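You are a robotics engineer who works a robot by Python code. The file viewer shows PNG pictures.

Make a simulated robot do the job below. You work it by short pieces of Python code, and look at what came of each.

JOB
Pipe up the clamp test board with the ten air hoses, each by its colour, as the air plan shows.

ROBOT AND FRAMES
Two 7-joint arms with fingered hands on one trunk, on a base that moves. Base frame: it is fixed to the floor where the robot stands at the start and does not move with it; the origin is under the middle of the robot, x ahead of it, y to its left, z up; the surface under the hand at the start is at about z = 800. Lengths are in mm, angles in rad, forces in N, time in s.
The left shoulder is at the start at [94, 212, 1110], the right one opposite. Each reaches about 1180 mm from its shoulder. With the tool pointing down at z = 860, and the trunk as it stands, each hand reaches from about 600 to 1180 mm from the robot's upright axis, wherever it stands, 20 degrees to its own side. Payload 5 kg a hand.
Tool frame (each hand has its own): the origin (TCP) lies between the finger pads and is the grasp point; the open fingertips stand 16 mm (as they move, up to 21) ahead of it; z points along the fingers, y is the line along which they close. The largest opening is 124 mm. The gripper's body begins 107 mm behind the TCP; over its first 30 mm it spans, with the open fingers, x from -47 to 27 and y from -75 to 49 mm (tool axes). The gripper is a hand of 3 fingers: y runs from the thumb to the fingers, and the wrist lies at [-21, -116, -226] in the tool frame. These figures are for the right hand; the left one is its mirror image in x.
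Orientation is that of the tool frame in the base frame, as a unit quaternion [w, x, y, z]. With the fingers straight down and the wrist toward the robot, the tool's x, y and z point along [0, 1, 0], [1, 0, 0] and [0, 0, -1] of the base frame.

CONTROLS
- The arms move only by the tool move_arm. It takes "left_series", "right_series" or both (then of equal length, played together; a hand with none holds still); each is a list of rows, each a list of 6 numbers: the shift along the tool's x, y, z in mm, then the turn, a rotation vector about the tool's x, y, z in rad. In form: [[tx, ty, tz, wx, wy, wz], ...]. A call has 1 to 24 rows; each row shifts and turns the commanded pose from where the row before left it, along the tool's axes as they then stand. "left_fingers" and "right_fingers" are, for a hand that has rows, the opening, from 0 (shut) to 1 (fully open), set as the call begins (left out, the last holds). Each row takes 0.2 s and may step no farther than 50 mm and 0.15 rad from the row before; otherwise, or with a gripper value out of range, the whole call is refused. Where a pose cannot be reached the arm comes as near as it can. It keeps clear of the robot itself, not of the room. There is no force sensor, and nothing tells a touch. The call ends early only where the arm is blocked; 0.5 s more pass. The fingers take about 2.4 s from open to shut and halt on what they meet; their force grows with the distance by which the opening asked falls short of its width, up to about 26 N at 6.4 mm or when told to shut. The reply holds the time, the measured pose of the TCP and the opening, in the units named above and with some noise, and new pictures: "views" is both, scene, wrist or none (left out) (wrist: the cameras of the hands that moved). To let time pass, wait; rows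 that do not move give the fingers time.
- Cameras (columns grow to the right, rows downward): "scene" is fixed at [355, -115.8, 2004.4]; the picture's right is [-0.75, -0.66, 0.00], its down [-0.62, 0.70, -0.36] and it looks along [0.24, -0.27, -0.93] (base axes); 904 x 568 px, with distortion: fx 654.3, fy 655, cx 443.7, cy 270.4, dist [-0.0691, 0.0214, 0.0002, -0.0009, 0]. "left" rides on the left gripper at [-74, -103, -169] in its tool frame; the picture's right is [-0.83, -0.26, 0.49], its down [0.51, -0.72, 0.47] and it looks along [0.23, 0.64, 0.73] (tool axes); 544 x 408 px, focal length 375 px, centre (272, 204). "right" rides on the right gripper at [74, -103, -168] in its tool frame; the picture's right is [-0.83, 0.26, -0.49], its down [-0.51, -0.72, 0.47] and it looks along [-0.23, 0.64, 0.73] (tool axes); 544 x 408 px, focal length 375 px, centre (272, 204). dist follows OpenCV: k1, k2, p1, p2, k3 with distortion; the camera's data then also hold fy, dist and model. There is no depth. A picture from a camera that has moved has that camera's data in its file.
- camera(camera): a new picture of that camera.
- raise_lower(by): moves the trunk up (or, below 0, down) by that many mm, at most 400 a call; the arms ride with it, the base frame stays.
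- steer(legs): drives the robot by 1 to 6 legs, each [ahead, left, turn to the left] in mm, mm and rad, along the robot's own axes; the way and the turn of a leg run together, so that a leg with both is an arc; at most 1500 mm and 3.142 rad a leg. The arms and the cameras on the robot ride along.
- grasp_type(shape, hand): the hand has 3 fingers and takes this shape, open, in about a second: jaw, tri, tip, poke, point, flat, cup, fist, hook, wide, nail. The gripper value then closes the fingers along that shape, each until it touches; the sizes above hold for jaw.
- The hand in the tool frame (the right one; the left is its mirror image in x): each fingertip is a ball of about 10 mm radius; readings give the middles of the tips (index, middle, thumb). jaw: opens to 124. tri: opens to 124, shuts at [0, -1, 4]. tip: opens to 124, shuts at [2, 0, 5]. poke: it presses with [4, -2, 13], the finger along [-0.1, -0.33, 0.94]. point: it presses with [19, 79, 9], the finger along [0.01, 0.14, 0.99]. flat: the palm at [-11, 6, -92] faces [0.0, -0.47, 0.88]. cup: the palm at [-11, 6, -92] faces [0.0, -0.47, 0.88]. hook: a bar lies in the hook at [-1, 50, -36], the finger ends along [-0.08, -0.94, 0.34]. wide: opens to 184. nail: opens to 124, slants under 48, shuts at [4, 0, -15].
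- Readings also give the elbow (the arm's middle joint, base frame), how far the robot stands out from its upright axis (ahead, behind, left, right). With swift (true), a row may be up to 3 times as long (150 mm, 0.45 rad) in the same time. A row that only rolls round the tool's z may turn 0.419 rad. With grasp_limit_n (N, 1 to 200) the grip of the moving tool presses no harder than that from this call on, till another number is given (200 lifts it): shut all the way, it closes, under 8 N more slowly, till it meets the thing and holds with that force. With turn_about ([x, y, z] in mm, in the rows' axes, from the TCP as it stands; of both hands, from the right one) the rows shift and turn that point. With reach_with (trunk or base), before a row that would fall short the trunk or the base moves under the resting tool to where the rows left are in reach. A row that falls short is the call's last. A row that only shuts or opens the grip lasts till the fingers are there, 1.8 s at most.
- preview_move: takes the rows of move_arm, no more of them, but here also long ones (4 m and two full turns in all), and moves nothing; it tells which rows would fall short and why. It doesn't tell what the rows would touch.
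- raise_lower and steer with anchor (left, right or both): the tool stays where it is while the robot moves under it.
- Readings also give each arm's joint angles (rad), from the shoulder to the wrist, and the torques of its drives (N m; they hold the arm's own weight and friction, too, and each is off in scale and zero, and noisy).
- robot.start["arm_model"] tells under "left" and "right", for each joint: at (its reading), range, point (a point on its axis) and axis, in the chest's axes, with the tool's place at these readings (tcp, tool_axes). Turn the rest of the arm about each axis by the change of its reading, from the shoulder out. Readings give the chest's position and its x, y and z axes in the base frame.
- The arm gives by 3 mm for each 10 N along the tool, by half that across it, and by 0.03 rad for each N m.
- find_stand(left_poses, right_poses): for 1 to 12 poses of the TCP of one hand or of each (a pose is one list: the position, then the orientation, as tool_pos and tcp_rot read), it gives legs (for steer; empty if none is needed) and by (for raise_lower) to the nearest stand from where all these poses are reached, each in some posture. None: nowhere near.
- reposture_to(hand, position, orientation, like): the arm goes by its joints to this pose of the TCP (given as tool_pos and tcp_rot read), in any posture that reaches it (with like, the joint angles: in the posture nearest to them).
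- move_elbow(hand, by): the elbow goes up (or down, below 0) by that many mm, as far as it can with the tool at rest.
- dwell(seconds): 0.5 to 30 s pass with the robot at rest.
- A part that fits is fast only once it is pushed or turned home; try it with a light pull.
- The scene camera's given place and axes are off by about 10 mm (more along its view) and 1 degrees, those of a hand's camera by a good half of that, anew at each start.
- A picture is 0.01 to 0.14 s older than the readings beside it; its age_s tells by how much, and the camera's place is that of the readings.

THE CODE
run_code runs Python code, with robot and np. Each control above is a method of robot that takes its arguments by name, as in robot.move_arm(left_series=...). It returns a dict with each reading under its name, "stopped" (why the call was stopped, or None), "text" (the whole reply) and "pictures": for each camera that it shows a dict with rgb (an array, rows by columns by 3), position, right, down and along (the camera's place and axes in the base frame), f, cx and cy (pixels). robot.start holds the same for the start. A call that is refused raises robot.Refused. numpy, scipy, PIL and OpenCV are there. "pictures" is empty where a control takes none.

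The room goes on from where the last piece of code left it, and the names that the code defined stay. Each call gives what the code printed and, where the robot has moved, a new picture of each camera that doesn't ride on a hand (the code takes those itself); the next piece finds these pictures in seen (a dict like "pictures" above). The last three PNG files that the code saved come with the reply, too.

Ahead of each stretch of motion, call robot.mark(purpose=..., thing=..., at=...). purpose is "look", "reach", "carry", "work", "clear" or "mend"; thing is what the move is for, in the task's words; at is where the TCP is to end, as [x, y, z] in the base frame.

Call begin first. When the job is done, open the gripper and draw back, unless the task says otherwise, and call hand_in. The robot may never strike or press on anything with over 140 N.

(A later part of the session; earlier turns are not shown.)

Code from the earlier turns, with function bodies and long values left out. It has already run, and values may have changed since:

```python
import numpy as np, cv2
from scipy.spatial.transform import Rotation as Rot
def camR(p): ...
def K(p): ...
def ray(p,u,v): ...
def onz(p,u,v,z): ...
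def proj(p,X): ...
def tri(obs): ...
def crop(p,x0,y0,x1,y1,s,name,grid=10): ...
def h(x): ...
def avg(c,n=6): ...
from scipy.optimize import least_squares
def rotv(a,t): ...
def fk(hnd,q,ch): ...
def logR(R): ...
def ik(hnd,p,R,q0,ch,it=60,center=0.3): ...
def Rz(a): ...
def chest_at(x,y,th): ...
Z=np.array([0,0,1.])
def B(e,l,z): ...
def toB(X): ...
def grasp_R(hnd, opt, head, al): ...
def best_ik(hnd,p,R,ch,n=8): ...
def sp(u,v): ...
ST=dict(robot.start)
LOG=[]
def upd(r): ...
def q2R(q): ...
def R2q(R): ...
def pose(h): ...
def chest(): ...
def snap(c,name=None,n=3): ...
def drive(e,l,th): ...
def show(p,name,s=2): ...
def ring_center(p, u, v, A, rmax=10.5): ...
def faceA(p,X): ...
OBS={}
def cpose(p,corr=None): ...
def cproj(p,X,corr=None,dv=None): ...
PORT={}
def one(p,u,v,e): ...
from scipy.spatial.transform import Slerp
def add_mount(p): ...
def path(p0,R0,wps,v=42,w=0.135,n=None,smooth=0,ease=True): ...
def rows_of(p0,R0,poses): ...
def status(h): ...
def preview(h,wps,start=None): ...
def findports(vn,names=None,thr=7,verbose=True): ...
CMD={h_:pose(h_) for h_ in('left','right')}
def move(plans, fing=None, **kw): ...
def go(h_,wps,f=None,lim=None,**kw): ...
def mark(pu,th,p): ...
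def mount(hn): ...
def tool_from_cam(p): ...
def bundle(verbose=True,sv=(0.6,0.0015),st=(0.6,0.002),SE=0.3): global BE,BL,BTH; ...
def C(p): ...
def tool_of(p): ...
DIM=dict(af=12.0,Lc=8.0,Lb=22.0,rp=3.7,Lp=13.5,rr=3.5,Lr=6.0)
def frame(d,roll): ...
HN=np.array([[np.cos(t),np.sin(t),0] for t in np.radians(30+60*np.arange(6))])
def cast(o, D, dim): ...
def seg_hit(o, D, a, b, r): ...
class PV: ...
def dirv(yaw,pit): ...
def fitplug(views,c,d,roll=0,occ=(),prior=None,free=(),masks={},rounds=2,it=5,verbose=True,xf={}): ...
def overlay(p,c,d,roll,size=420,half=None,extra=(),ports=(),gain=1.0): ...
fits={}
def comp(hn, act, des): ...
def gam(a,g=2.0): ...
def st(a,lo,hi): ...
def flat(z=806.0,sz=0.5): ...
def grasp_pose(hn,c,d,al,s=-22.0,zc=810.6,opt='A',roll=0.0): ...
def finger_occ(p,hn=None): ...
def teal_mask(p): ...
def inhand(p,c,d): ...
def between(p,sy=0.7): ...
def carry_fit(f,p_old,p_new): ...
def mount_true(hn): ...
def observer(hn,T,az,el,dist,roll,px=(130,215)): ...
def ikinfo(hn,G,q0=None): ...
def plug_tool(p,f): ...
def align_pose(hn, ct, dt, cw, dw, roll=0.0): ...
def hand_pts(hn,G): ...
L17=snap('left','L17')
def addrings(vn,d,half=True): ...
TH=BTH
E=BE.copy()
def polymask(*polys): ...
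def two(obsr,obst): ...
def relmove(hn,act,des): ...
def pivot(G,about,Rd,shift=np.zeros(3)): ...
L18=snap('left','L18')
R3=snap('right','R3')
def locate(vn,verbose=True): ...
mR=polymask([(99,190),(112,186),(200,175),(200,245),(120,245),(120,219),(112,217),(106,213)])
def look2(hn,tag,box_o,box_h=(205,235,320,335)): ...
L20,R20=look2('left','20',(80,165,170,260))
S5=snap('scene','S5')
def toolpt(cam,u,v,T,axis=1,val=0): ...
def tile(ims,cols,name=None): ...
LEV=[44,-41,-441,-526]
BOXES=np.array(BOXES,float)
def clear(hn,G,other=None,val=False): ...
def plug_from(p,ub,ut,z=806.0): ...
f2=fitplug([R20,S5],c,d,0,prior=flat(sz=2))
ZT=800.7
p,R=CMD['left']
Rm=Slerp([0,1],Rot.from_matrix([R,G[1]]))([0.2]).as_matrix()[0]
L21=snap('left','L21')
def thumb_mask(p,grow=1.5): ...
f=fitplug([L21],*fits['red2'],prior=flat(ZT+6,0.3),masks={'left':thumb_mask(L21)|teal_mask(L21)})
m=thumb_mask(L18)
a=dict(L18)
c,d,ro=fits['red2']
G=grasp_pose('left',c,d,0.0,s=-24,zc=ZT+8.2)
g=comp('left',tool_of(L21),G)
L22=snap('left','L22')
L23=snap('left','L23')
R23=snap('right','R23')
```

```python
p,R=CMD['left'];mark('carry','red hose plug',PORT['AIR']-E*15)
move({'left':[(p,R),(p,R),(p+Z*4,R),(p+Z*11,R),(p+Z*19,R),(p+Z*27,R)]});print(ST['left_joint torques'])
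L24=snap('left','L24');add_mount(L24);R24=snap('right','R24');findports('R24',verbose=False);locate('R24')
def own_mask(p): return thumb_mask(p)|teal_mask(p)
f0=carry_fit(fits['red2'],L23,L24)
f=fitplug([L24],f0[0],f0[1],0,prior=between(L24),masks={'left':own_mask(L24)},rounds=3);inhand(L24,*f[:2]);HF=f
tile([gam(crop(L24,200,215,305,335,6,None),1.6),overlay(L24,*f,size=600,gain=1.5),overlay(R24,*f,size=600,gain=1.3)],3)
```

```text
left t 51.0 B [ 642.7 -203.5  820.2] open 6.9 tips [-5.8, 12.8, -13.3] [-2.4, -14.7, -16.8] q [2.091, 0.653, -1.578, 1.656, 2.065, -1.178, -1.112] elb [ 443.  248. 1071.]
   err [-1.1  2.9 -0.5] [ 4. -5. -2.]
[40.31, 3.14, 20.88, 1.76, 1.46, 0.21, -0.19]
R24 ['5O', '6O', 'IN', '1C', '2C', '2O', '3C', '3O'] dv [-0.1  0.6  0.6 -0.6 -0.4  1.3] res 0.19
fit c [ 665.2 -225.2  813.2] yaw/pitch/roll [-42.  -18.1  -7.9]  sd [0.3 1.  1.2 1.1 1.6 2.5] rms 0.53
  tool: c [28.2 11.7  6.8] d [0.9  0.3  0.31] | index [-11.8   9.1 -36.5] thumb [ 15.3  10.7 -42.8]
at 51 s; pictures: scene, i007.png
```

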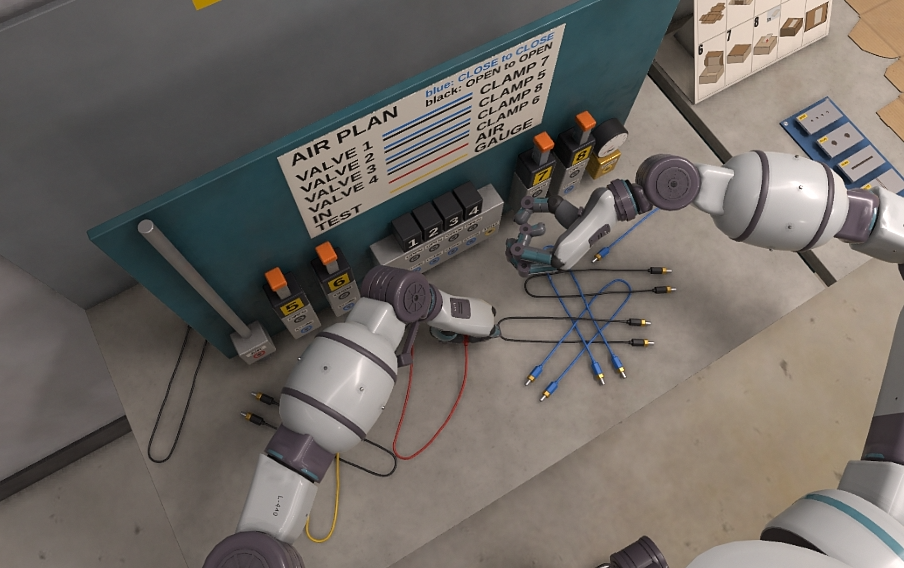

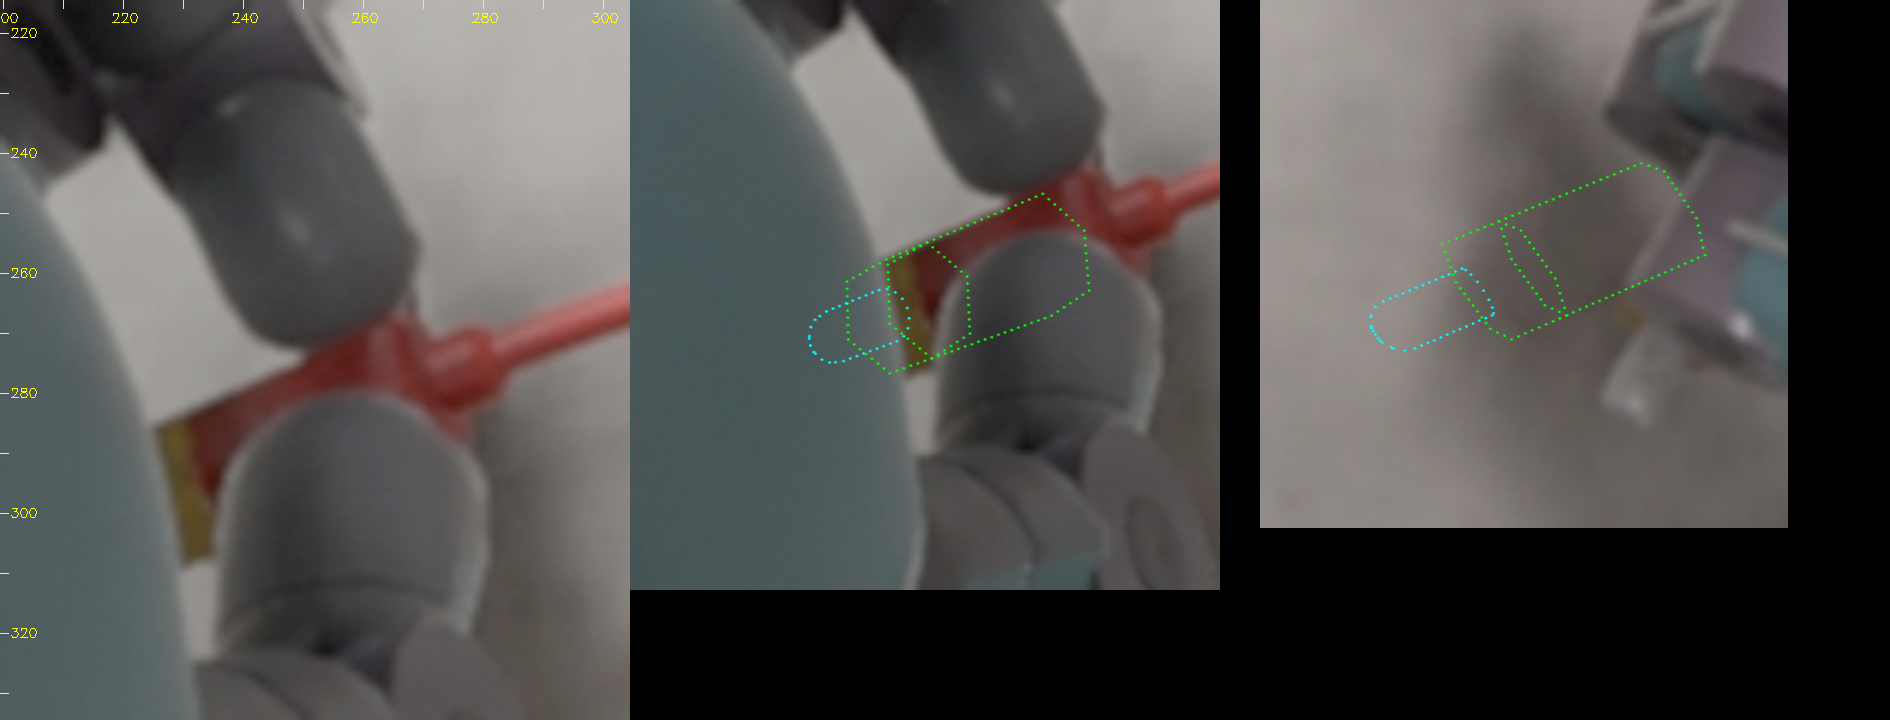

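```python
tile([gam(crop(R24,20,30,110,120,8,None),1.4)],1)
tp,tR=tool_of(L24)
def hand_prior(p,sy=0.7,sa=0.05,z0=-6.5,sz=2.0):
    tp,tR=tool_of(p);b=between(p,sy)
    def f(c,d,ro):
        dt=tR.T@d;ct=tR.T@(c-tp);q=ct+dt*((p['tips'][0][0]-ct[0])/dt[0])
        return b(c,d,ro)+[dt[1]/sa,dt[2]/(2*sa),(q[2]-z0)/sz]
    return f
ims=[]
for ro in(0,0.5):
    f=fitplug([L24],tp+tR@np.array([18.5,0,-6.5]),tR[:,0],ro,prior=hand_prior(L24),masks={'left':own_mask(L24)},rounds=3);inhand(L24,*f[:2])
    ims+=[overlay(L24,*f,size=480,gain=1.5),overlay(R24,*f,size=480,gain=1.3)]
tile(ims,4)
```

```text
fit c [ 661.1 -214.1  817.7] yaw/pitch/roll [-29.7 -15.8  39.4]  sd [0.2 0.7 0.8 0.8 1.  3.3] rms 0.59
  tool: c [20.   3.1  2.2] d [0.96 0.1  0.27] | index [-12.4   8.2 -27.9] thumb [ 15.3  11.6 -28.5]
fit c [ 661.3 -213.1  819.3] yaw/pitch/roll [-26.9  -9.8  37.7]  sd [0.2 0.6 0.8 0.8 1.1 3.1] rms 0.61
  tool: c [19.8  2.2  0.7] d [0.98 0.06 0.17] | index [-12.1   9.5 -26.9] thumb [ 15.6  13.2 -25.8]
at 51 s; pictures: i008.png, i009.png
```

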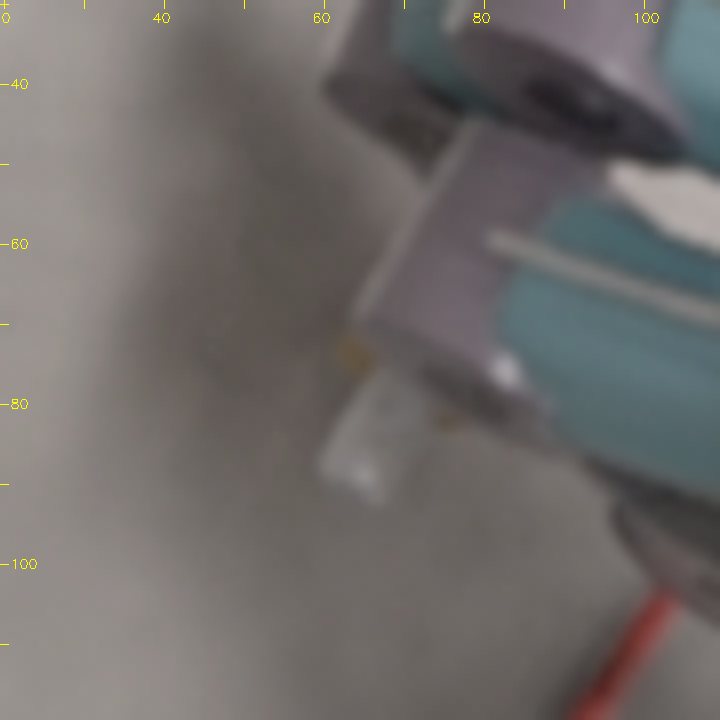

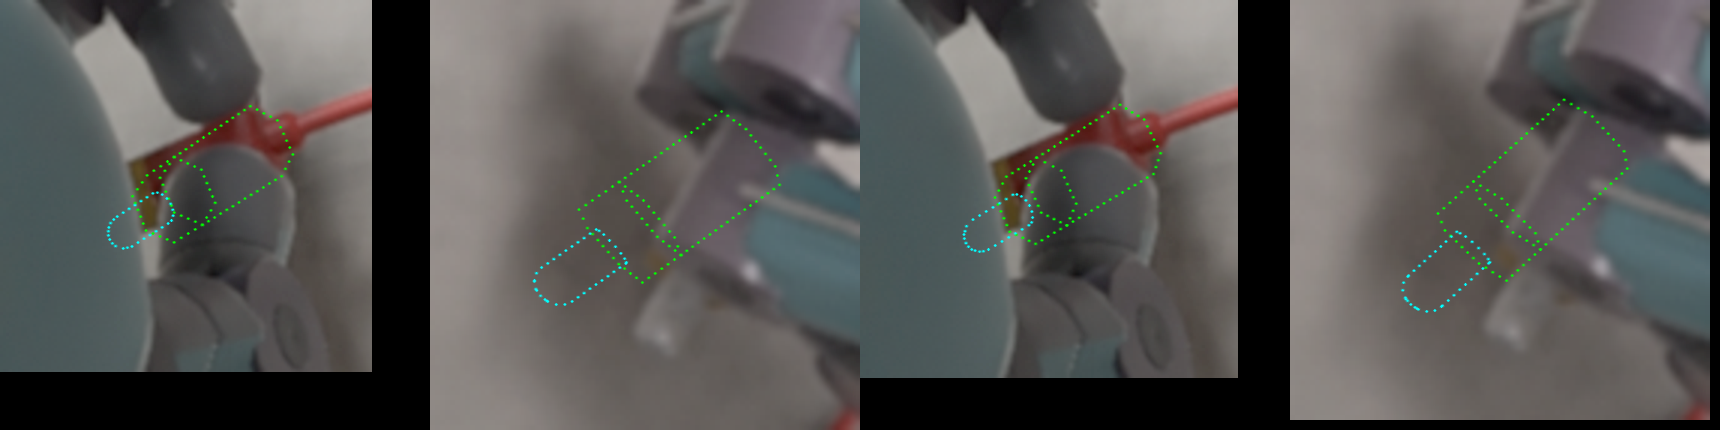

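```python
WB={}
def wb(p):
    a=p['rgb'][::4,::4].reshape(-1,3).astype(float);a=a[(a.sum(1)>120)&(a.max(1)<240)];r=a[:,0]/a[:,1];b=a[:,2]/a[:,1]
    ok=(np.abs(r-1.05)<0.14)&(np.abs(b-0.97)<0.14);return np.median(r[ok]),np.median(b[ok])
WLUM=[0.6]
def resid(s,c,d,roll,dim,full=False):
    if not hasattr(s,'yc'):
        kr,kb=wb(s.p);s.yc=np.c_[s.y[:,0]/kr-s.y[:,1],s.y[:,2]/kb-s.y[:,1]];s.yl=s.y.mean(1,keepdims=True)
        s.sc=max(0.35,min(1.5,np.percentile(s.yl,80)/100))
    A=s.basis(c,d,roll,dim).astype(float);cov=A[:,:17].sum(1)+A[:,22];bg=1-cov
    body=A[:,:8].sum(1)+A[:,22];col=A[:,8:16].sum(1);w=s.wt[:,None]
    M=np.c_[body,col,A[:,16],bg,A,s.BG*bg[:,None]];lam=np.r_[[1e-3]*4,[0.5]*25,[0.1]*s.BG.shape[1]]
    Mw=M*w;co=np.linalg.solve(Mw.T@Mw+np.diag(lam),Mw.T@(s.yl*w));rl=M@co-s.yl
    M2=np.c_[body,col,bg+A[:,16],A[:,:16],A[:,22]];lam2=np.r_[1e-3,1e-3,50,[2.0]*17]
    Mw=M2*w;c2=np.linalg.solve(Mw.T@Mw+np.diag(lam2),Mw.T@(s.yc*w));rc=M2@c2-s.yc
    if full: return np.c_[rl,rc*0.5]/s.sc,co
    return np.r_[(rl*w).ravel()*WLUM[0],(rc*w).ravel(),(co*np.sqrt(lam)[:,None]).ravel()*WLUM[0],(c2*np.sqrt(lam2)[:,None]).ravel()]/(6*s.sc)
PV.resid=resid
ims=[]
for ro in(0,0.5):
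    f=fitplug([L24],tp+tR@np.array([18.5,0,-6.5]),tR[:,0],ro,prior=hand_prior(L24),masks={'left':own_mask(L24)},rounds=3);inhand(L24,*f[:2])
    ims+=[overlay(L24,*f,size=480,gain=1.5),overlay(R24,*f,size=480,gain=1.3)]
f18=fitplug([L18,R3],*two([(L18,289.5,281.5),(R3,119,179)],[(L18,232.5,305.5),(R3,117,215)]),0.4,masks={'left':own_mask(L18),'right':mR},rounds=3);inhand(L18,*f18[:2])
ims+=[overlay(L18,*f18,size=480,gain=1.5),overlay(R3,*f18,size=480,gain=1.3)]
tile(ims,4)
```

```text
fit c [ 659.8 -213.3  824.3] yaw/pitch/roll [-28.4  -0.5  20.1]  sd [0.2 0.4 0.5 0.6 0.9 2.9] rms 1.05
  tool: c [18.5  3.  -4.4] d [1.   0.09 0.01] | index [-11.9   8.6 -23.5] thumb [ 15.8  12.1 -22.5]
fit c [ 659.9 -212.7  825.3] yaw/pitch/roll [-27.3   1.   20.1]  sd [0.2 0.4 0.5 0.7 1.  2.7] rms 1.04
  tool: c [18.4  2.3 -5.4] d [ 1.    0.07 -0.01] | index [-12.1   8.2 -23.3] thumb [ 15.6  11.7 -21.7]
rear [ 745.  -138.4  865.3] [0.5, 0.5] tip [ 780.6 -141.5  878.1] [0.0, 0.0] len 37.9
fit c [ 770.6 -140.7  875.2] yaw/pitch/roll [ 0.8 18.  20.7]  sd [0.1 0.2 0.2 0.5 0.6 2.4] rms 1.03
  tool: c [ 8.5 -2.5 -4.9] d [0.99 0.05 0.1 ] | index [-14.6   8.1 -14.6] thumb [ 12.2   9.1 -12.5]
at 51 s; pictures: i010.png
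```

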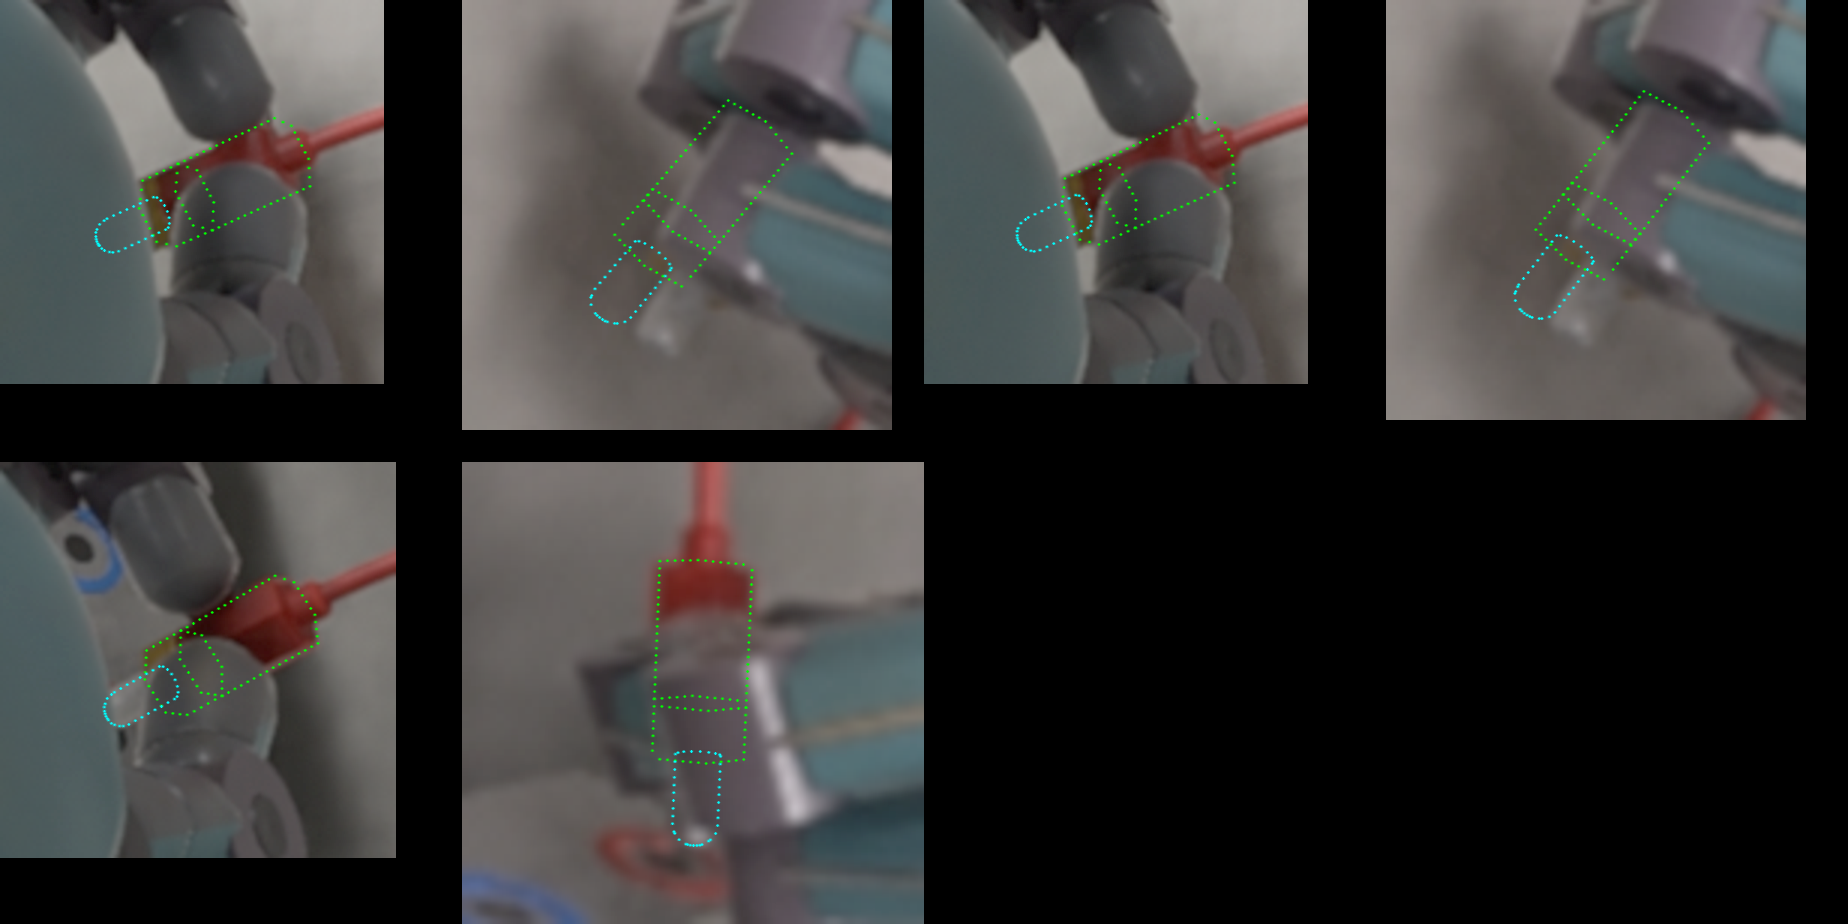

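```python
def cast(o,D,dim):
    n=len(D);best=np.full(n,1e9);pid=np.full(n,-1);N=np.zeros((n,3))
    Np=np.vstack([HN,[0,0,1],[0,0,-1]]);off=np.r_[[dim['af']/2]*6,0,dim['Lc']+dim['Lb']]
    den=D@Np.T;t=(off-Np@o)/np.where(np.abs(den)<1e-9,1e-9,den)
    te=np.where(den<0,t,-1e9);tx=np.where(den>0,t,1e9);k=te.argmax(1);t0=te.max(1);hit=t0<tx.min(1)
    zz=o[2]+t0*D[:,2];best[hit]=t0[hit];pid[hit]=(k+8*(zz>-dim['Lc']))[hit]
    a=D[:,0]**2+D[:,1]**2;b=o[0]*D[:,0]+o[1]*D[:,1];c0=o[0]**2+o[1]**2
    def cyl(r,z0,z1,idn):
        ds=b*b-a*(c0-r*r);t=(-b-np.sqrt(np.maximum(ds,0)))/a;z=o[2]+t*D[:,2];ok=(ds>0)&(z>z0)&(z<z1)&(t<best)
        best[ok]=t[ok];pid[ok]=idn;N[ok]=(o+t[ok,None]*D[ok])*[1,1,0]/r
        zc=z0 if o[2]<z0 else z1;t=(zc-o[2])/D[:,2];ok=(a*t*t+2*b*t+c0<r*r)&(t<best)&(t>0)
        best[ok]=t[ok];pid[ok]=idn;N[ok]=[0,0,-1 if zc==z0 else 1]
    cyl(dim['rp'],0,dim['Lp']-0.8,16);cyl(dim['rp']-0.7,dim['Lp']-0.8,dim['Lp'],16)
    z=-dim['Lc']-dim['Lb'];cyl(dim['rr'],z-dim['Lr'],z,17);cyl(2.0,z-dim['Lr']-9,z-dim['Lr'],17)
    return pid,N,best
def teal_mask(p):
    a=cv2.GaussianBlur(p['rgb'].astype(np.float32),(0,0),0.7);m=(a[...,1]>a[...,0]*1.25+2)&(a[...,2]<a[...,1]*1.25)
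    return cv2.dilate(cv2.morphologyEx(m.astype(np.uint8),cv2.MORPH_OPEN,np.ones((5,5))),np.ones((3,3)))>0
DIM['Lp']=13.0
print(fitplug([R20],*fits['red2'],prior=flat(ZT+6,0.2),free=('af','Lc','Lb','rp','Lp','rr','Lr')))
print(fitplug([L20],*plug_from(L20,(382,266),(350,269.5),ZT+6),0,prior=flat(ZT+6,0.2),free=('af','Lc','Lb','rp','Lp','rr','Lr'),rounds=3))
print(fitplug([L17],*plug_from(L17,(422,128),(380,148.5),ZT+6),0,prior=flat(ZT+6,0.2),free=('af','Lc','Lb','rp','Lp','rr','Lr'),rounds=3))
mR=polymask([(76,44),(63,69),(70,74),(92,86),(110,95),(140,95),(140,20),(55,20),(59,42),(72,52)])
f=fitplug([L24,R24],tp+tR@np.array([21,0,-6.5]),tR[:,0],0.4,masks={'left':own_mask(L24),'right':mR},rounds=3);inhand(L24,*f[:2])
tile([overlay(L24,*f,size=600,gain=1.5),overlay(R24,*f,size=600,gain=1.3)],2)
```

```text
fit c [ 662.8 -210.1  806.7] yaw/pitch/roll [-23.   -0.2   2.2] {'af': np.float64(12.27), 'Lc': np.float64(7.83), 'Lb': np.float64(21.13), 'rp': np.float64(1.57), 'Lp': np.float64(11.79), 'rr': np.float64(3.17), 'Lr': np.float64(6.27)} sd [0.2 0.3 0.2 0.7 0.5 1.7] rms 0.45
(array([ 564.6 , -405.71,  806.67]), array([ 0.75, -0.66, -0.  ]), np.float64(0.03879933722668525))
fit c [ 763.2 -153.6  806.6] yaw/pitch/roll [-27.    0.7  -3.2] {'af': np.float64(12.44), 'Lc': np.float64(8.17), 'Lb': np.float64(20.94), 'rp': np.float64(3.48), 'Lp': np.float64(12.65), 'rr': np.float64(2.38), 'Lr': np.float64(6.91)} sd [0.2 0.2 0.2 0.2 0.5 0.9] rms 0.71
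(array([ 677.61, -383.24,  806.64]), array([ 0.71, -0.71,  0.01]), np.float64(-0.05519319716072292))
fit c [ 662.8 -210.6  806.7] yaw/pitch/roll [-17.7   0.5  -4.1] {'af': np.float64(12.79), 'Lc': np.float64(7.87), 'Lb': np.float64(20.97), 'rp': np.float64(2.49), 'Lp': np.float64(12.58), 'rr': np.float64(3.23), 'Lr': np.float64(5.58)} sd [0.2 0.2 0.2 0.5 0.5 1.2] rms 0.52
(array([ 564.45, -406.19,  806.68]), array([ 0.81, -0.59,  0.01]), np.float64(-0.07121062078096628))
fit c [ 659.2 -211.3  826.8] yaw/pitch/roll [-34.8 -10.8  28.1]  sd [0.1 0.4 0.4 0.5 0.7 2.7] rms 0.87
  tool: c [17.2  1.3 -6.9] d [0.96 0.19 0.19] | index [-15.8   2.4 -21.1] thumb [ 11.9   5.4 -23.8]
at 51 s; pictures: i011.png
```

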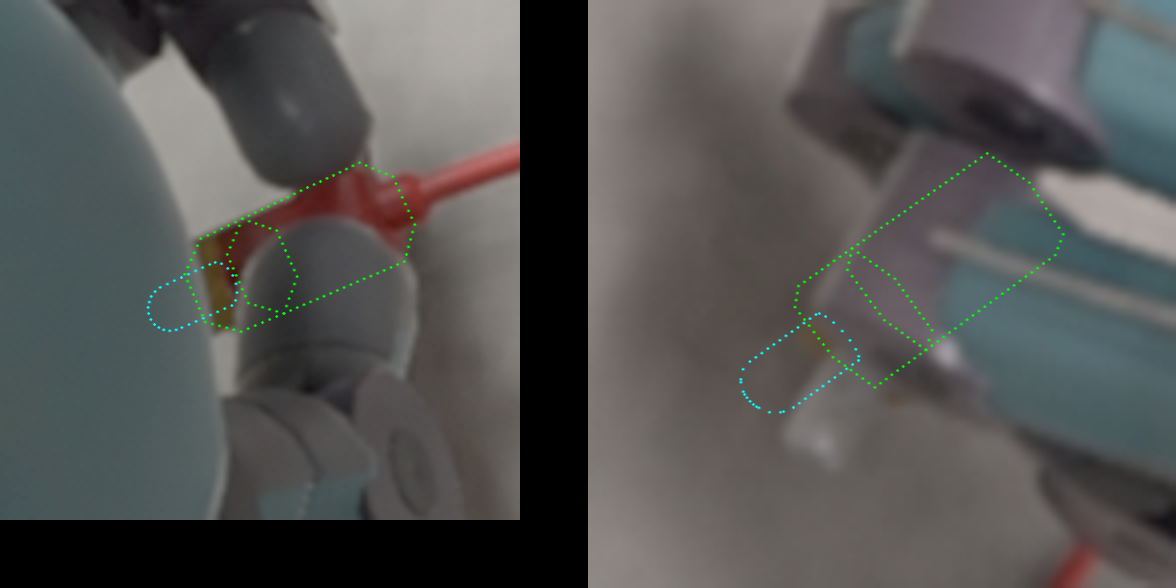

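```python
DIM.update(af=12.2,Lc=8.0,Lb=21.0,rp=3.25,Lp=12.7,rr=3.2,Lr=6.0)
CDIR={'red':(1,-0.03),'blue':(-0.55,0.83),'yellow':(0.2,-0.98),'black':(0,0.0),'brass':(0.3,-0.95)};COL=['red']
def resid(s,c,d,roll,dim,full=False):
    if not hasattr(s,'yc'):
        kr,kb=wb(s.p);s.yc=np.r_[s.y[:,0]/kr-s.y[:,1],s.y[:,2]/kb-s.y[:,1]];s.yl=s.y.mean(1)
        s.sc=max(0.35,min(1.5,np.percentile(s.yl,80)/100))
    A=s.basis(c,d,roll,dim).astype(float);cov=A[:,:17].sum(1)+A[:,22];bg=1-cov
    body=A[:,:8].sum(1)+A[:,22];col=A[:,8:16].sum(1);w=s.wt;blk=COL[0]=='black'
    M=np.c_[body,col,A[:,16],bg,A,s.BG*bg[:,None]];lam=np.r_[[1e-3]*4,[0.5]*25,[0.1]*s.BG.shape[1]]
    if blk: lam[0]=3;lam[4:12]=3;lam[26:29]=3
    Mw=M*w[:,None];co=np.linalg.solve(Mw.T@Mw+np.diag(lam),Mw.T@(s.yl*w));rl=M@co-s.yl
    Bm=np.c_[body,A[:,:8],A[:,22]];Cm=np.c_[col,A[:,8:16]];db,dc=CDIR[COL[0]],CDIR['brass'];z=0*bg;g=bg+A[:,16]
    M2=np.r_[np.c_[Bm*db[0],Cm*dc[0],g,z,-body*db[1],-col*dc[1]],np.c_[Bm*db[1],Cm*dc[1],z,g,body*db[0],col*dc[0]]];lam2=np.r_[1e-3,[2.]*9,1e-3,[2.]*8,50,50,150,150]
    w2=np.r_[w,w];Mw=M2*w2[:,None];c2=np.linalg.solve(Mw.T@Mw+np.diag(lam2),Mw.T@(s.yc*w2));rc=M2@c2-s.yc
    if full: return np.c_[rl,rc.reshape(2,-1).T*0.4]/s.sc,co
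    wl=1.2 if blk else WLUM[0]
    return np.r_[rl*w*wl,rc*w2,co*np.sqrt(lam)*wl,c2*np.sqrt(lam2)]/(6*s.sc)
PV.resid=resid
def pts_prior(marks,base=None,sg=0.5):
    # marks: (view, s along axis, u, v)
    cs=[(C(p),s_,np.array([u,v])) for p,s_,u,v in marks]
    def f(c,d,ro):
        o=[] if base is None else list(base(c,d,ro))
        for q,s_,uv in cs: o+=list((proj(q,c+d*s_)[0]-uv)/sg)
        return o
    return f
f=fitplug([L24,R24],tp+tR@np.array([22,0,-6.5]),tR[:,0],0.4,prior=pts_prior([(R24,12.7,63.5,90)]),masks={'left':own_mask(L24),'right':mR},rounds=3);inhand(L24,*f[:2])
f1=fitplug([L24],tp+tR@np.array([20,0,-6.5]),tR[:,0],0.4,prior=hand_prior(L24),masks={'left':own_mask(L24)},rounds=3);inhand(L24,*f1[:2])
tile([overlay(L24,*f,size=600,gain=1.5),overlay(R24,*f,size=600,gain=1.3),overlay(R24,*f1,size=600,gain=1.3)],3)
```

```text
fit c [ 660.8 -208.4  832. ] yaw/pitch/roll [-30.5  -4.5  20.3]  sd [0.1 0.2 0.2 0.4 0.8 2.6] rms 0.97
  tool: c [ 17.5  -2.  -12.1] d [0.99 0.12 0.08] | index [-17.5  -0.5 -21.4] thumb [ 10.2   3.  -21.6]
fit c [ 660.7 -214.5  823.3] yaw/pitch/roll [-30.8  -4.   30. ]  sd [0.1 0.5 0.6 0.4 0.7 3.4] rms 1.02
  tool: c [19.8  3.6 -3.4] d [0.99 0.13 0.07] | index [-12.4   8.2 -24.9] thumb [ 15.4  11.6 -25.3]
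at 51 s; pictures: i012.png
```

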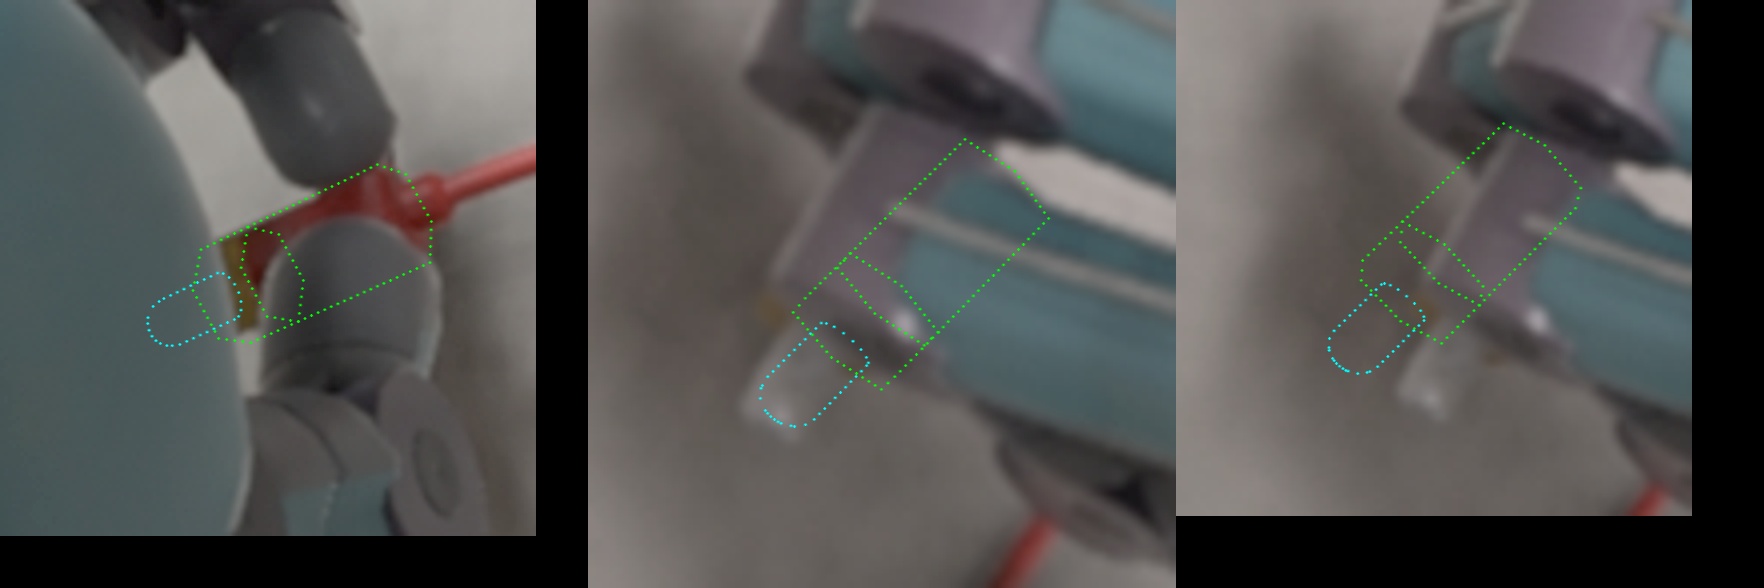

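```python
L24b=snap('left',n=8);R24b=snap('right',n=8);L24['rgb']=L24b['rgb'];R24['rgb']=R24b['rgb']
tile([gam(crop(L24,218,255,293,320,14,None,5),1.8),st(crop(R24,50,60,100,105,16,None,5),20,140)],2)
```

```text
at 51 s; pictures: i013.png
```

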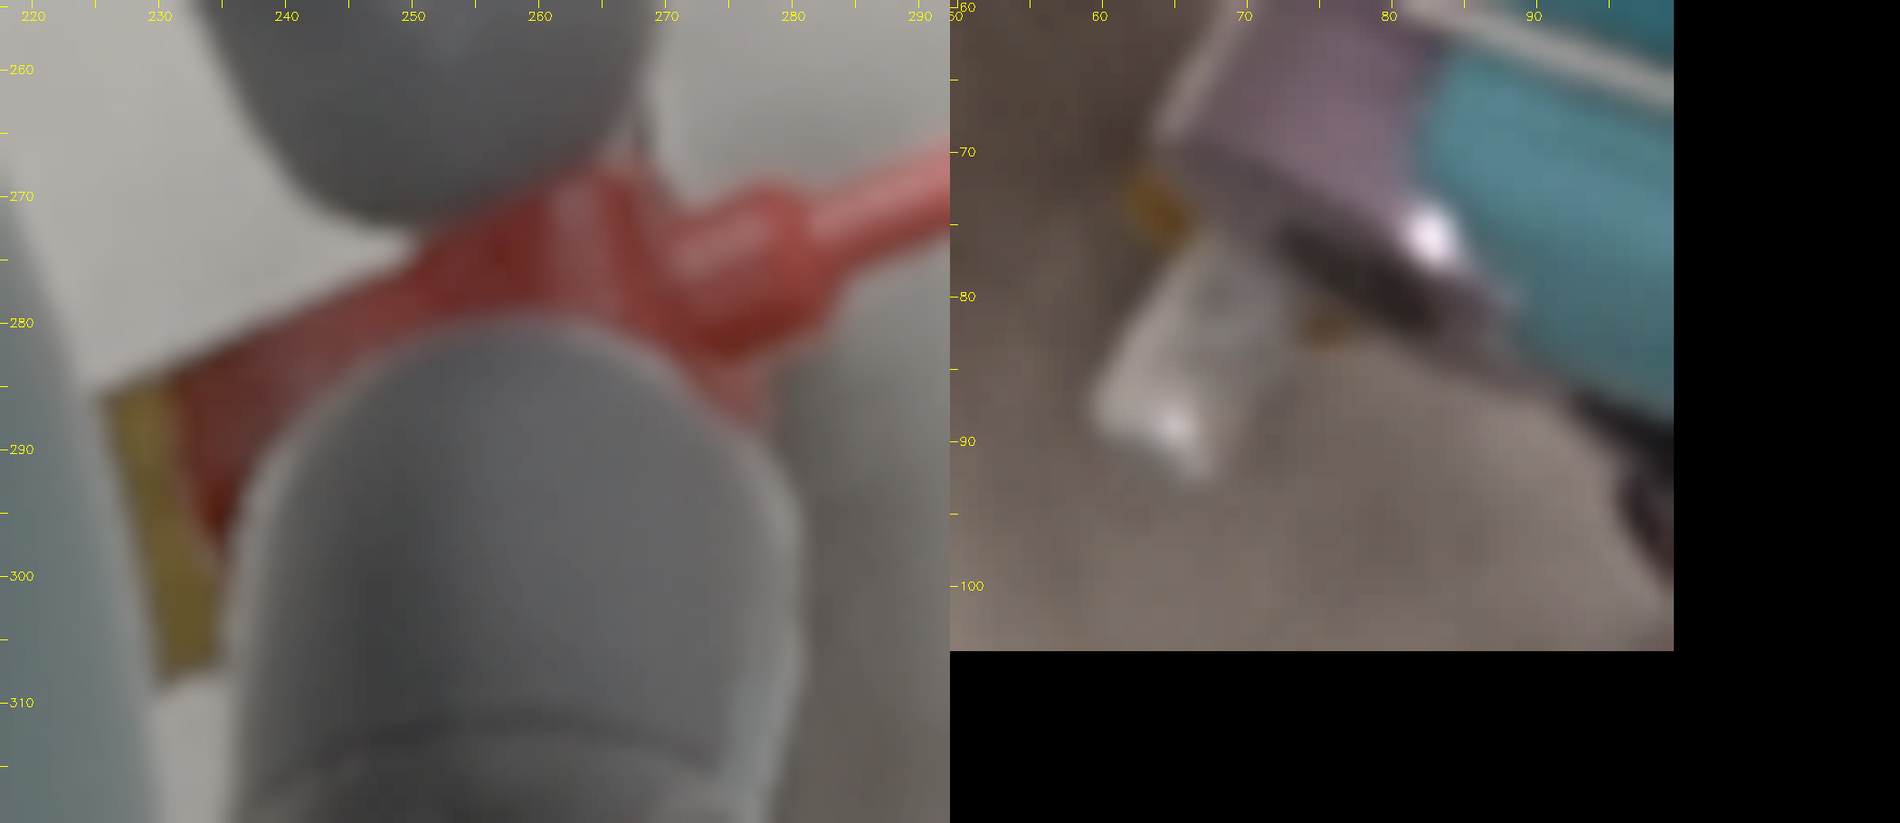

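```python
def solve_marks(c,d,pts=(),lines=(),prior=None,verbose=True):
    P_=[(C(p),s_,np.array([u,v])) for p,s_,u,v in pts];L_=[(C(p),np.array([u,v])) for p,u,v in lines]
    def f(x):
        c,d=x[:3],dirv(*x[3:]);o=[]
        for q,s_,uv in P_: o+=list((proj(q,c+d*s_)[0]-uv)/0.5)
        for q,uv in L_:
            a,b=proj(q,[c,c-d*30]);t=(b-a)/np.linalg.norm(b-a);o.append((t[0]*(uv-a)[1]-t[1]*(uv-a)[0])/0.4)
        if prior: o+=list(prior(c,d,0))
        return np.array(o)
    s=least_squares(f,np.r_[c,np.arctan2(d[1],d[0]),np.arcsin(d[2])],x_scale=[1,1,1,.03,.03])
    sd=np.sqrt(np.diag(np.linalg.pinv(s.jac.T@s.jac)))
    if verbose: print('marks c',toB(s.x[:3]).round(1),'yaw/pitch',np.degrees(s.x[3:]-[TH,0]).round(1),'res',s.fun.round(1),'sd',np.r_[sd[:3],np.degrees(sd[3:])].round(1))
    return s.x[:3],dirv(*s.x[3:])
c,d=solve_marks(f[0],f[1],[(L24,-35,279.3,275.3),(R24,12.7,63.5,90.2),(R24,0,69.7,78.2)],[(L24,229,297)]);inhand(L24,c,d)
X=tool_of(L24)[0]+L24['tips']@tool_of(L24)[1].T
tile([overlay(L24,c,d,0.5,size=600,gain=1.5,extra=X[[0,2]]),overlay(R24,c,d,0.5,size=600,gain=1.3,extra=X[[0,2]])],2)
print(toB(tool_of(L24)[0]),toB(tool_from_cam(L24)[0]),toB(L24['tp']))
```

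```text
marks c [ 662.3 -210.8  831.3] yaw/pitch [-29.2   1.4] res [ 1.8 -0.5 -3.1  0.8  2.2  2.2  0.7] sd [0.2 0.3 0.3 0.8 1.3]
  tool: c [ 19.8  -0.3 -11.3] d [ 0.99  0.1  -0.02] | index [-15.6   2.5 -24.2] thumb [ 12.1   6.  -23.4]
[ 643.99 -203.24  819.87] [ 645.27 -202.99  819.55] [ 642.7  -203.49  820.2 ]
at 51 s; pictures: i014.png
```

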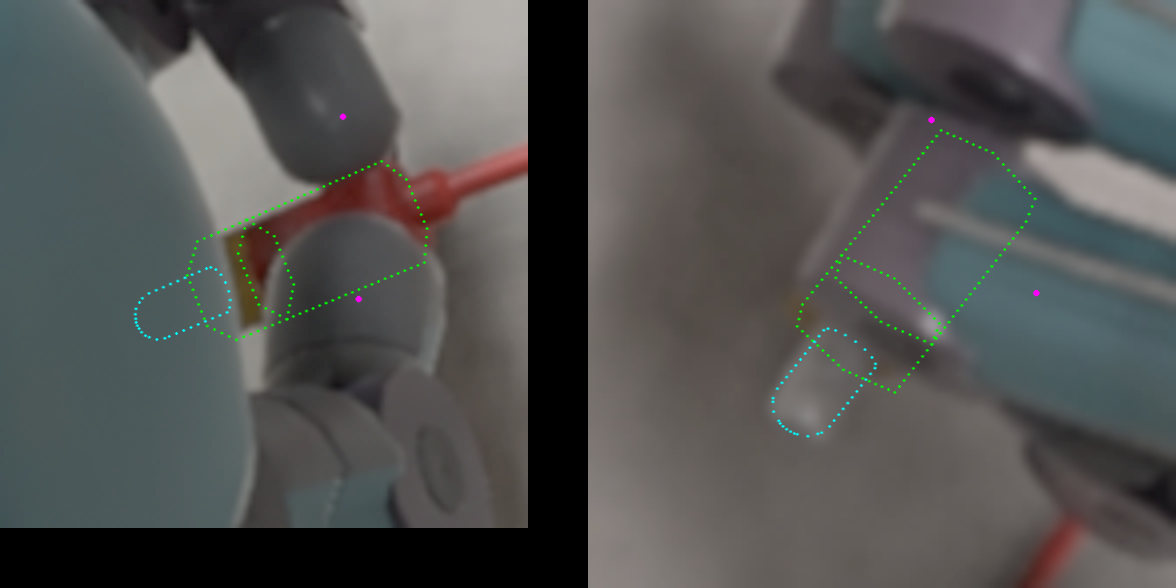

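```python
HF=(c,d,0.5);ct=np.array([19.8,-0.3,-10.3]);dt=np.array([1,0.08,-0.01]);dt/=np.linalg.norm(dt)
GL=align_pose('left',ct,dt,PORT['AIR']-E*22,dirv(TH,np.radians(4)))
GS=align_pose('left',ct,dt,PORT['AIR'],dirv(TH,np.radians(4)))
print(clear('left',GL),'| seated',clear('left',GS),ikinfo('left',GL))
p,R=CMD['left'];wps=[(B(660,-130,860),R),(B(695,70,868),GL[1]),(GL[0]-E*25,GL[1]),GL]
pl=path(p,R,wps,v=36,smooth=2);print(min(clear('left',g_,val=True) for g_ in pl),len(pl))
move({'left':pl},{'left':0},grasp_limit_n=20)
def look(hn,tag):
    ot='right' if hn=='left' else 'left';A=snap(hn,hn[0].upper()+tag,n=5);Bq=snap(ot,ot[0].upper()+tag,n=5);add_mount(A)
    for v in(hn[0].upper()+tag,ot[0].upper()+tag): findports(v,verbose=False);locate(v)
    return A,Bq
def around(p,X,mm=30,size=620,g=1.4):
    q=C(p);u=proj(q,X)[0];hf=int(mm*q['f']/((X-q['position'])@q['along']));s=max(1,size//(2*hf));x0,y0=int(u[0])-hf,int(u[1])-hf
    return gam(crop(p,x0,y0,x0+2*hf,y0+2*hf,s,None,5 if s>=9 else 10),g)
L25,R25=look('left','25')
tile([gam(crop(L25,205,245,300,325,9,None,5),1.6),around(R25,PORT['AIR']-E*20,45,800)],2);show(L25,'l.png')
```

```text
board 16.5(#5,box3) table 69(#10) | seated board -4.4(#6,box3) table 69(#10) err 0.0 mg 0.58 q [ 1.81  0.97 -1.03  1.39  1.89 -1.43 -1.16] elbow [ 323.  363. 1019.] wrist [ 746.  252. 1090.]
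7.796690376462365 12
left t 53.9 B [748.2 135.7 864.3] open 3.4 tips [-9.8, 12.0, -13.5] [-4.1, -14.4, -15.6] q [2.122, 1.026, -1.522, 1.388, 2.126, -1.26, -1.253] elb [ 320.  373. 1097.]
   err [ 0.4  0.6 -0.4] [ 3. -1. -2.]
L25 ['IN'] dv [-0.7 -0.2 -0.   0.   0.8 -2.4] res 0.04
R25 ['5O', '6C', '6O', 'IN', '1C', '1O', '2C', '2O', '3C', '3O', '4O'] dv [-0.3  0.5  0.3 -0.5 -0.5  0.4] res 0.14
at 54 s; pictures: scene, i015.png, l.png
```

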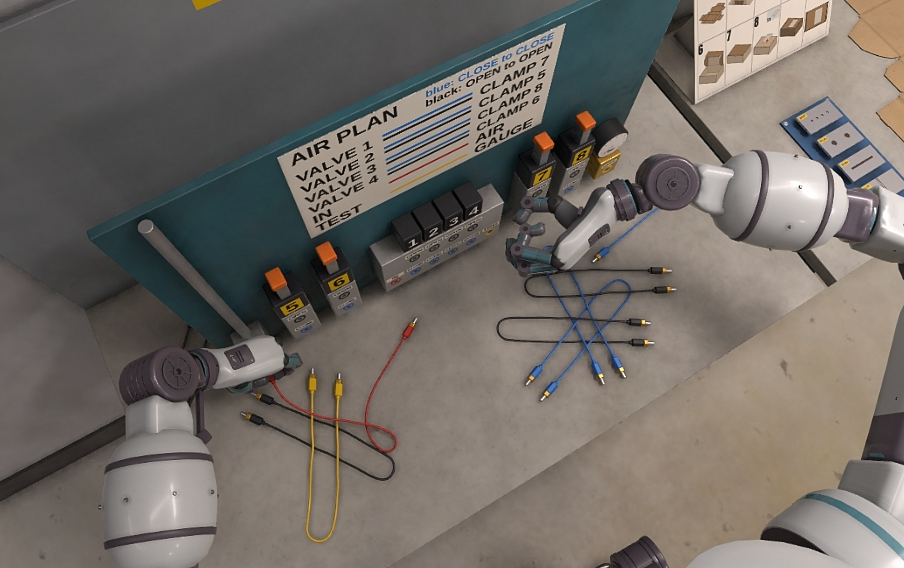

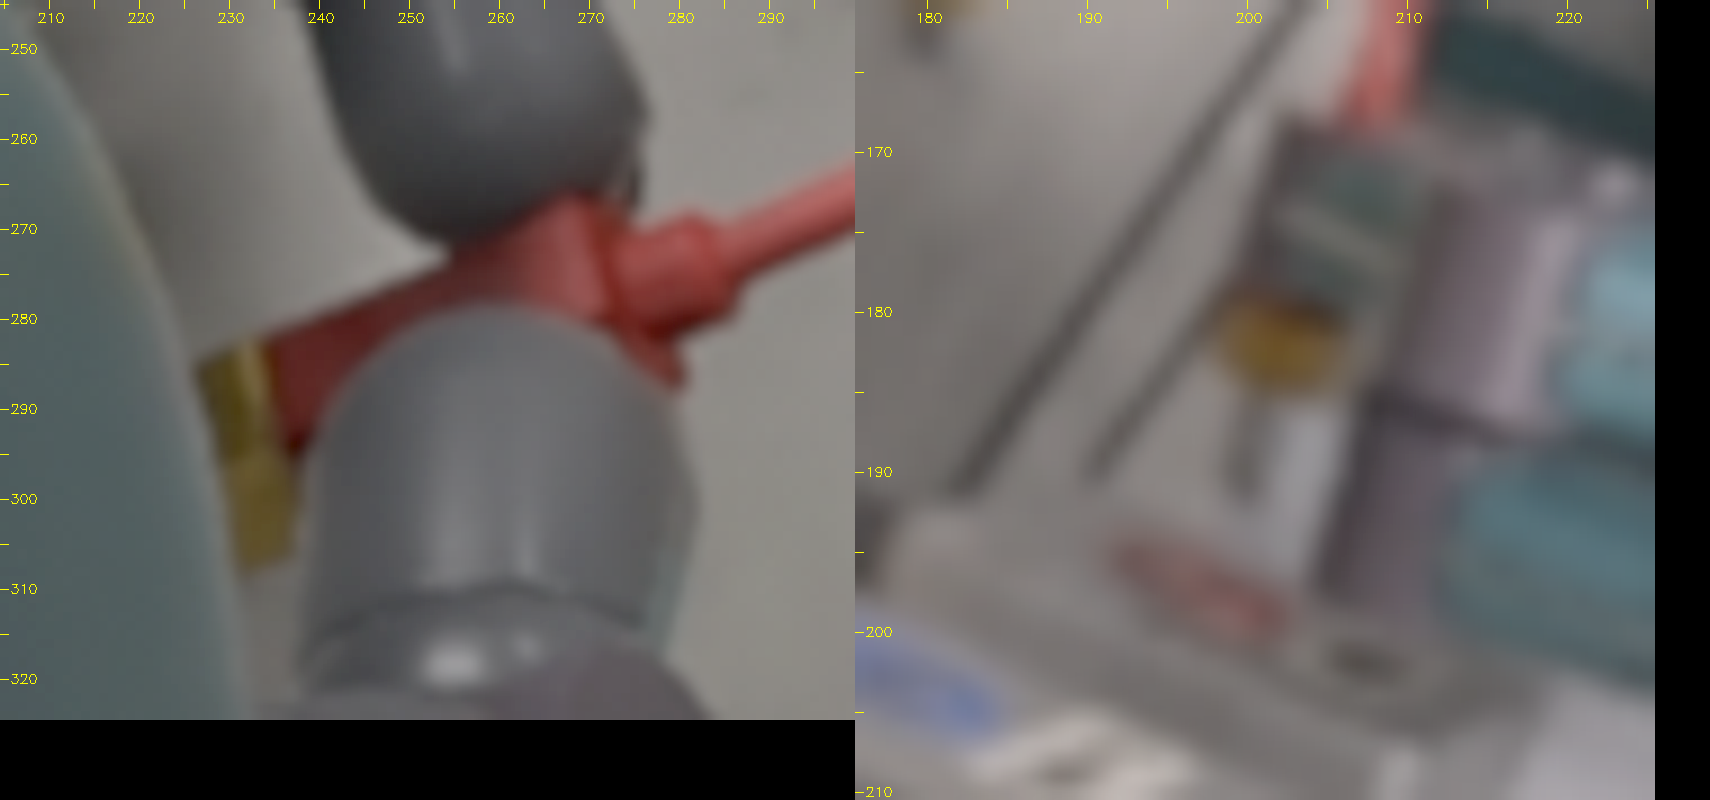

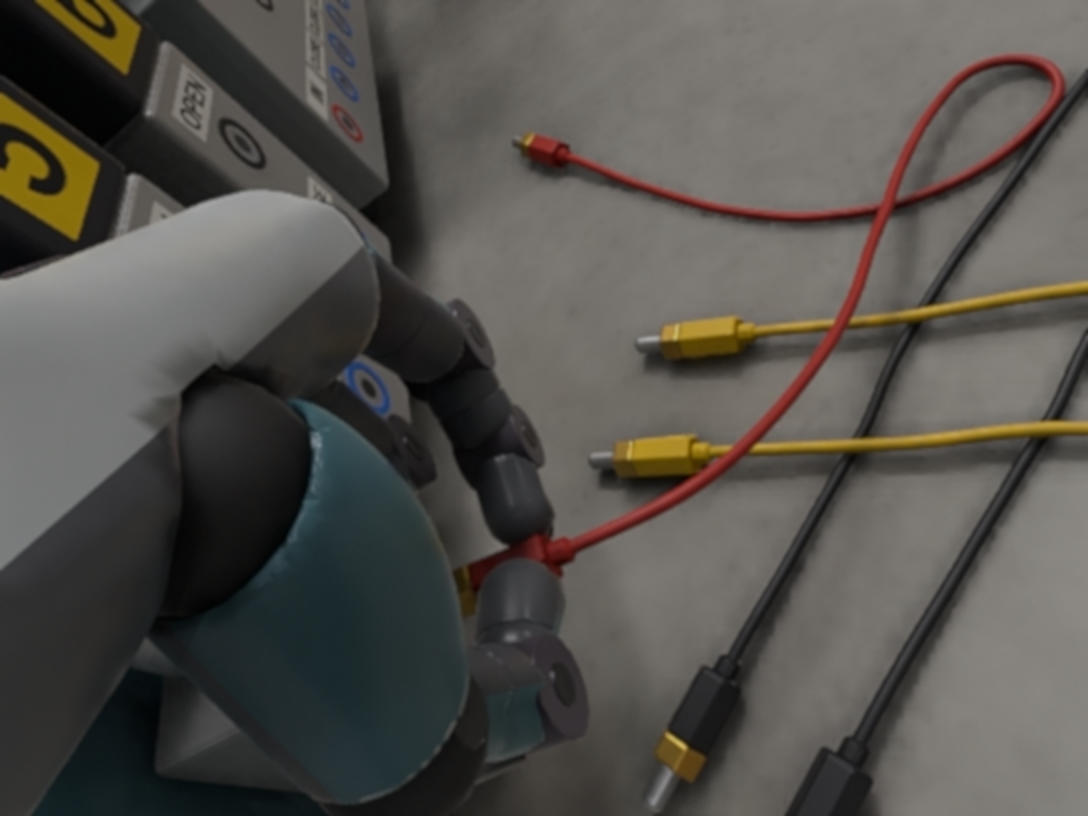

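```python
addrings('L25',{'6O':(243,144),'IN':(347,124)});x,e=ring_center(L25,183.7,194,faceA(C(L25),PORT['5C']),5.5);print(x,e,cproj(L25,[PORT['5C']]));OBS[('L25','5C')]=x;locate('L25')
print(proj(C(R25),[PORT['AIR']]),ring_center(R25,197,197.5,faceA(C(R25),PORT['AIR']),11))
f0=carry_fit(HF,L24,L25)
c,d=solve_marks(f0[0],f0[1],[(L25,-35,282.5,274),(R25,-4,202.3,182),(R25,12.7,200.3,192.5)],[(L25,230,296.3)]);inhand(L25,c,d)
print('tip-port',toB(c+d*12.7-PORT['AIR']))
f=fitplug([L25,R25],c,d,0.4,masks={'left':own_mask(L25),'right':polymask([(198,166),(240,166),(240,205),(204,200),(206.5,186),(206,180),(198,179)])},rounds=2);inhand(L25,*f[:2]);print('tip-port',toB(f[0]+f[1]*12.7-PORT['AIR']))
tile([overlay(L25,c,d,0.4,size=480,gain=1.5),overlay(R25,c,d,0.4,size=480,gain=1.3,ports=['AIR']),overlay(L25,*f,size=480,gain=1.5),overlay(R25,*f,size=480,gain=1.3)],4)
```

```text
6O [120.8  71.4] [-0.5 -0.3] 2.4; IN [173.3  61.2] [ 0.1 -0.5] 4.9; 
[183.91 193.69] 1.7112098839126209 [[185.39 192.04]]
L25 ['IN', '6O', '5C'] dv [-1.1 -0.4  0.1  0.3  0.3 -1.7] res 0.11
[[197.08 196.99]] (array([197.33, 197.43]), np.float64(2.665604737875924))
marks c [765.5 136.3 876.6] yaw/pitch [-0.7  6.1] res [ 0.4 -0.1  0.6  2.4 -0.6 -0.9 -0. ] sd [0.5 0.4 0.5 1.5 2.4]
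  tool: c [ 17.9   0.7 -10.8] d [ 0.99  0.09 -0.04] | index [-13.6   3.8 -26.5] thumb [ 13.2   5.8 -23. ]
tip-port [-10.7   -0.89   1.73]
fit c [765.1 134.1 871. ] yaw/pitch/roll [-4.  -3.  20.9]  sd [0.1 0.3 0.4 0.3 0.5 1.8] rms 1.15
  tool: c [17.   2.9 -5.3] d [0.98 0.14 0.11] | index [-12.8   5.1 -26. ] thumb [ 14.1   7.6 -24.4]
tip-port [-11.07  -3.85  -5.79]
at 54 s; pictures: i016.png
```

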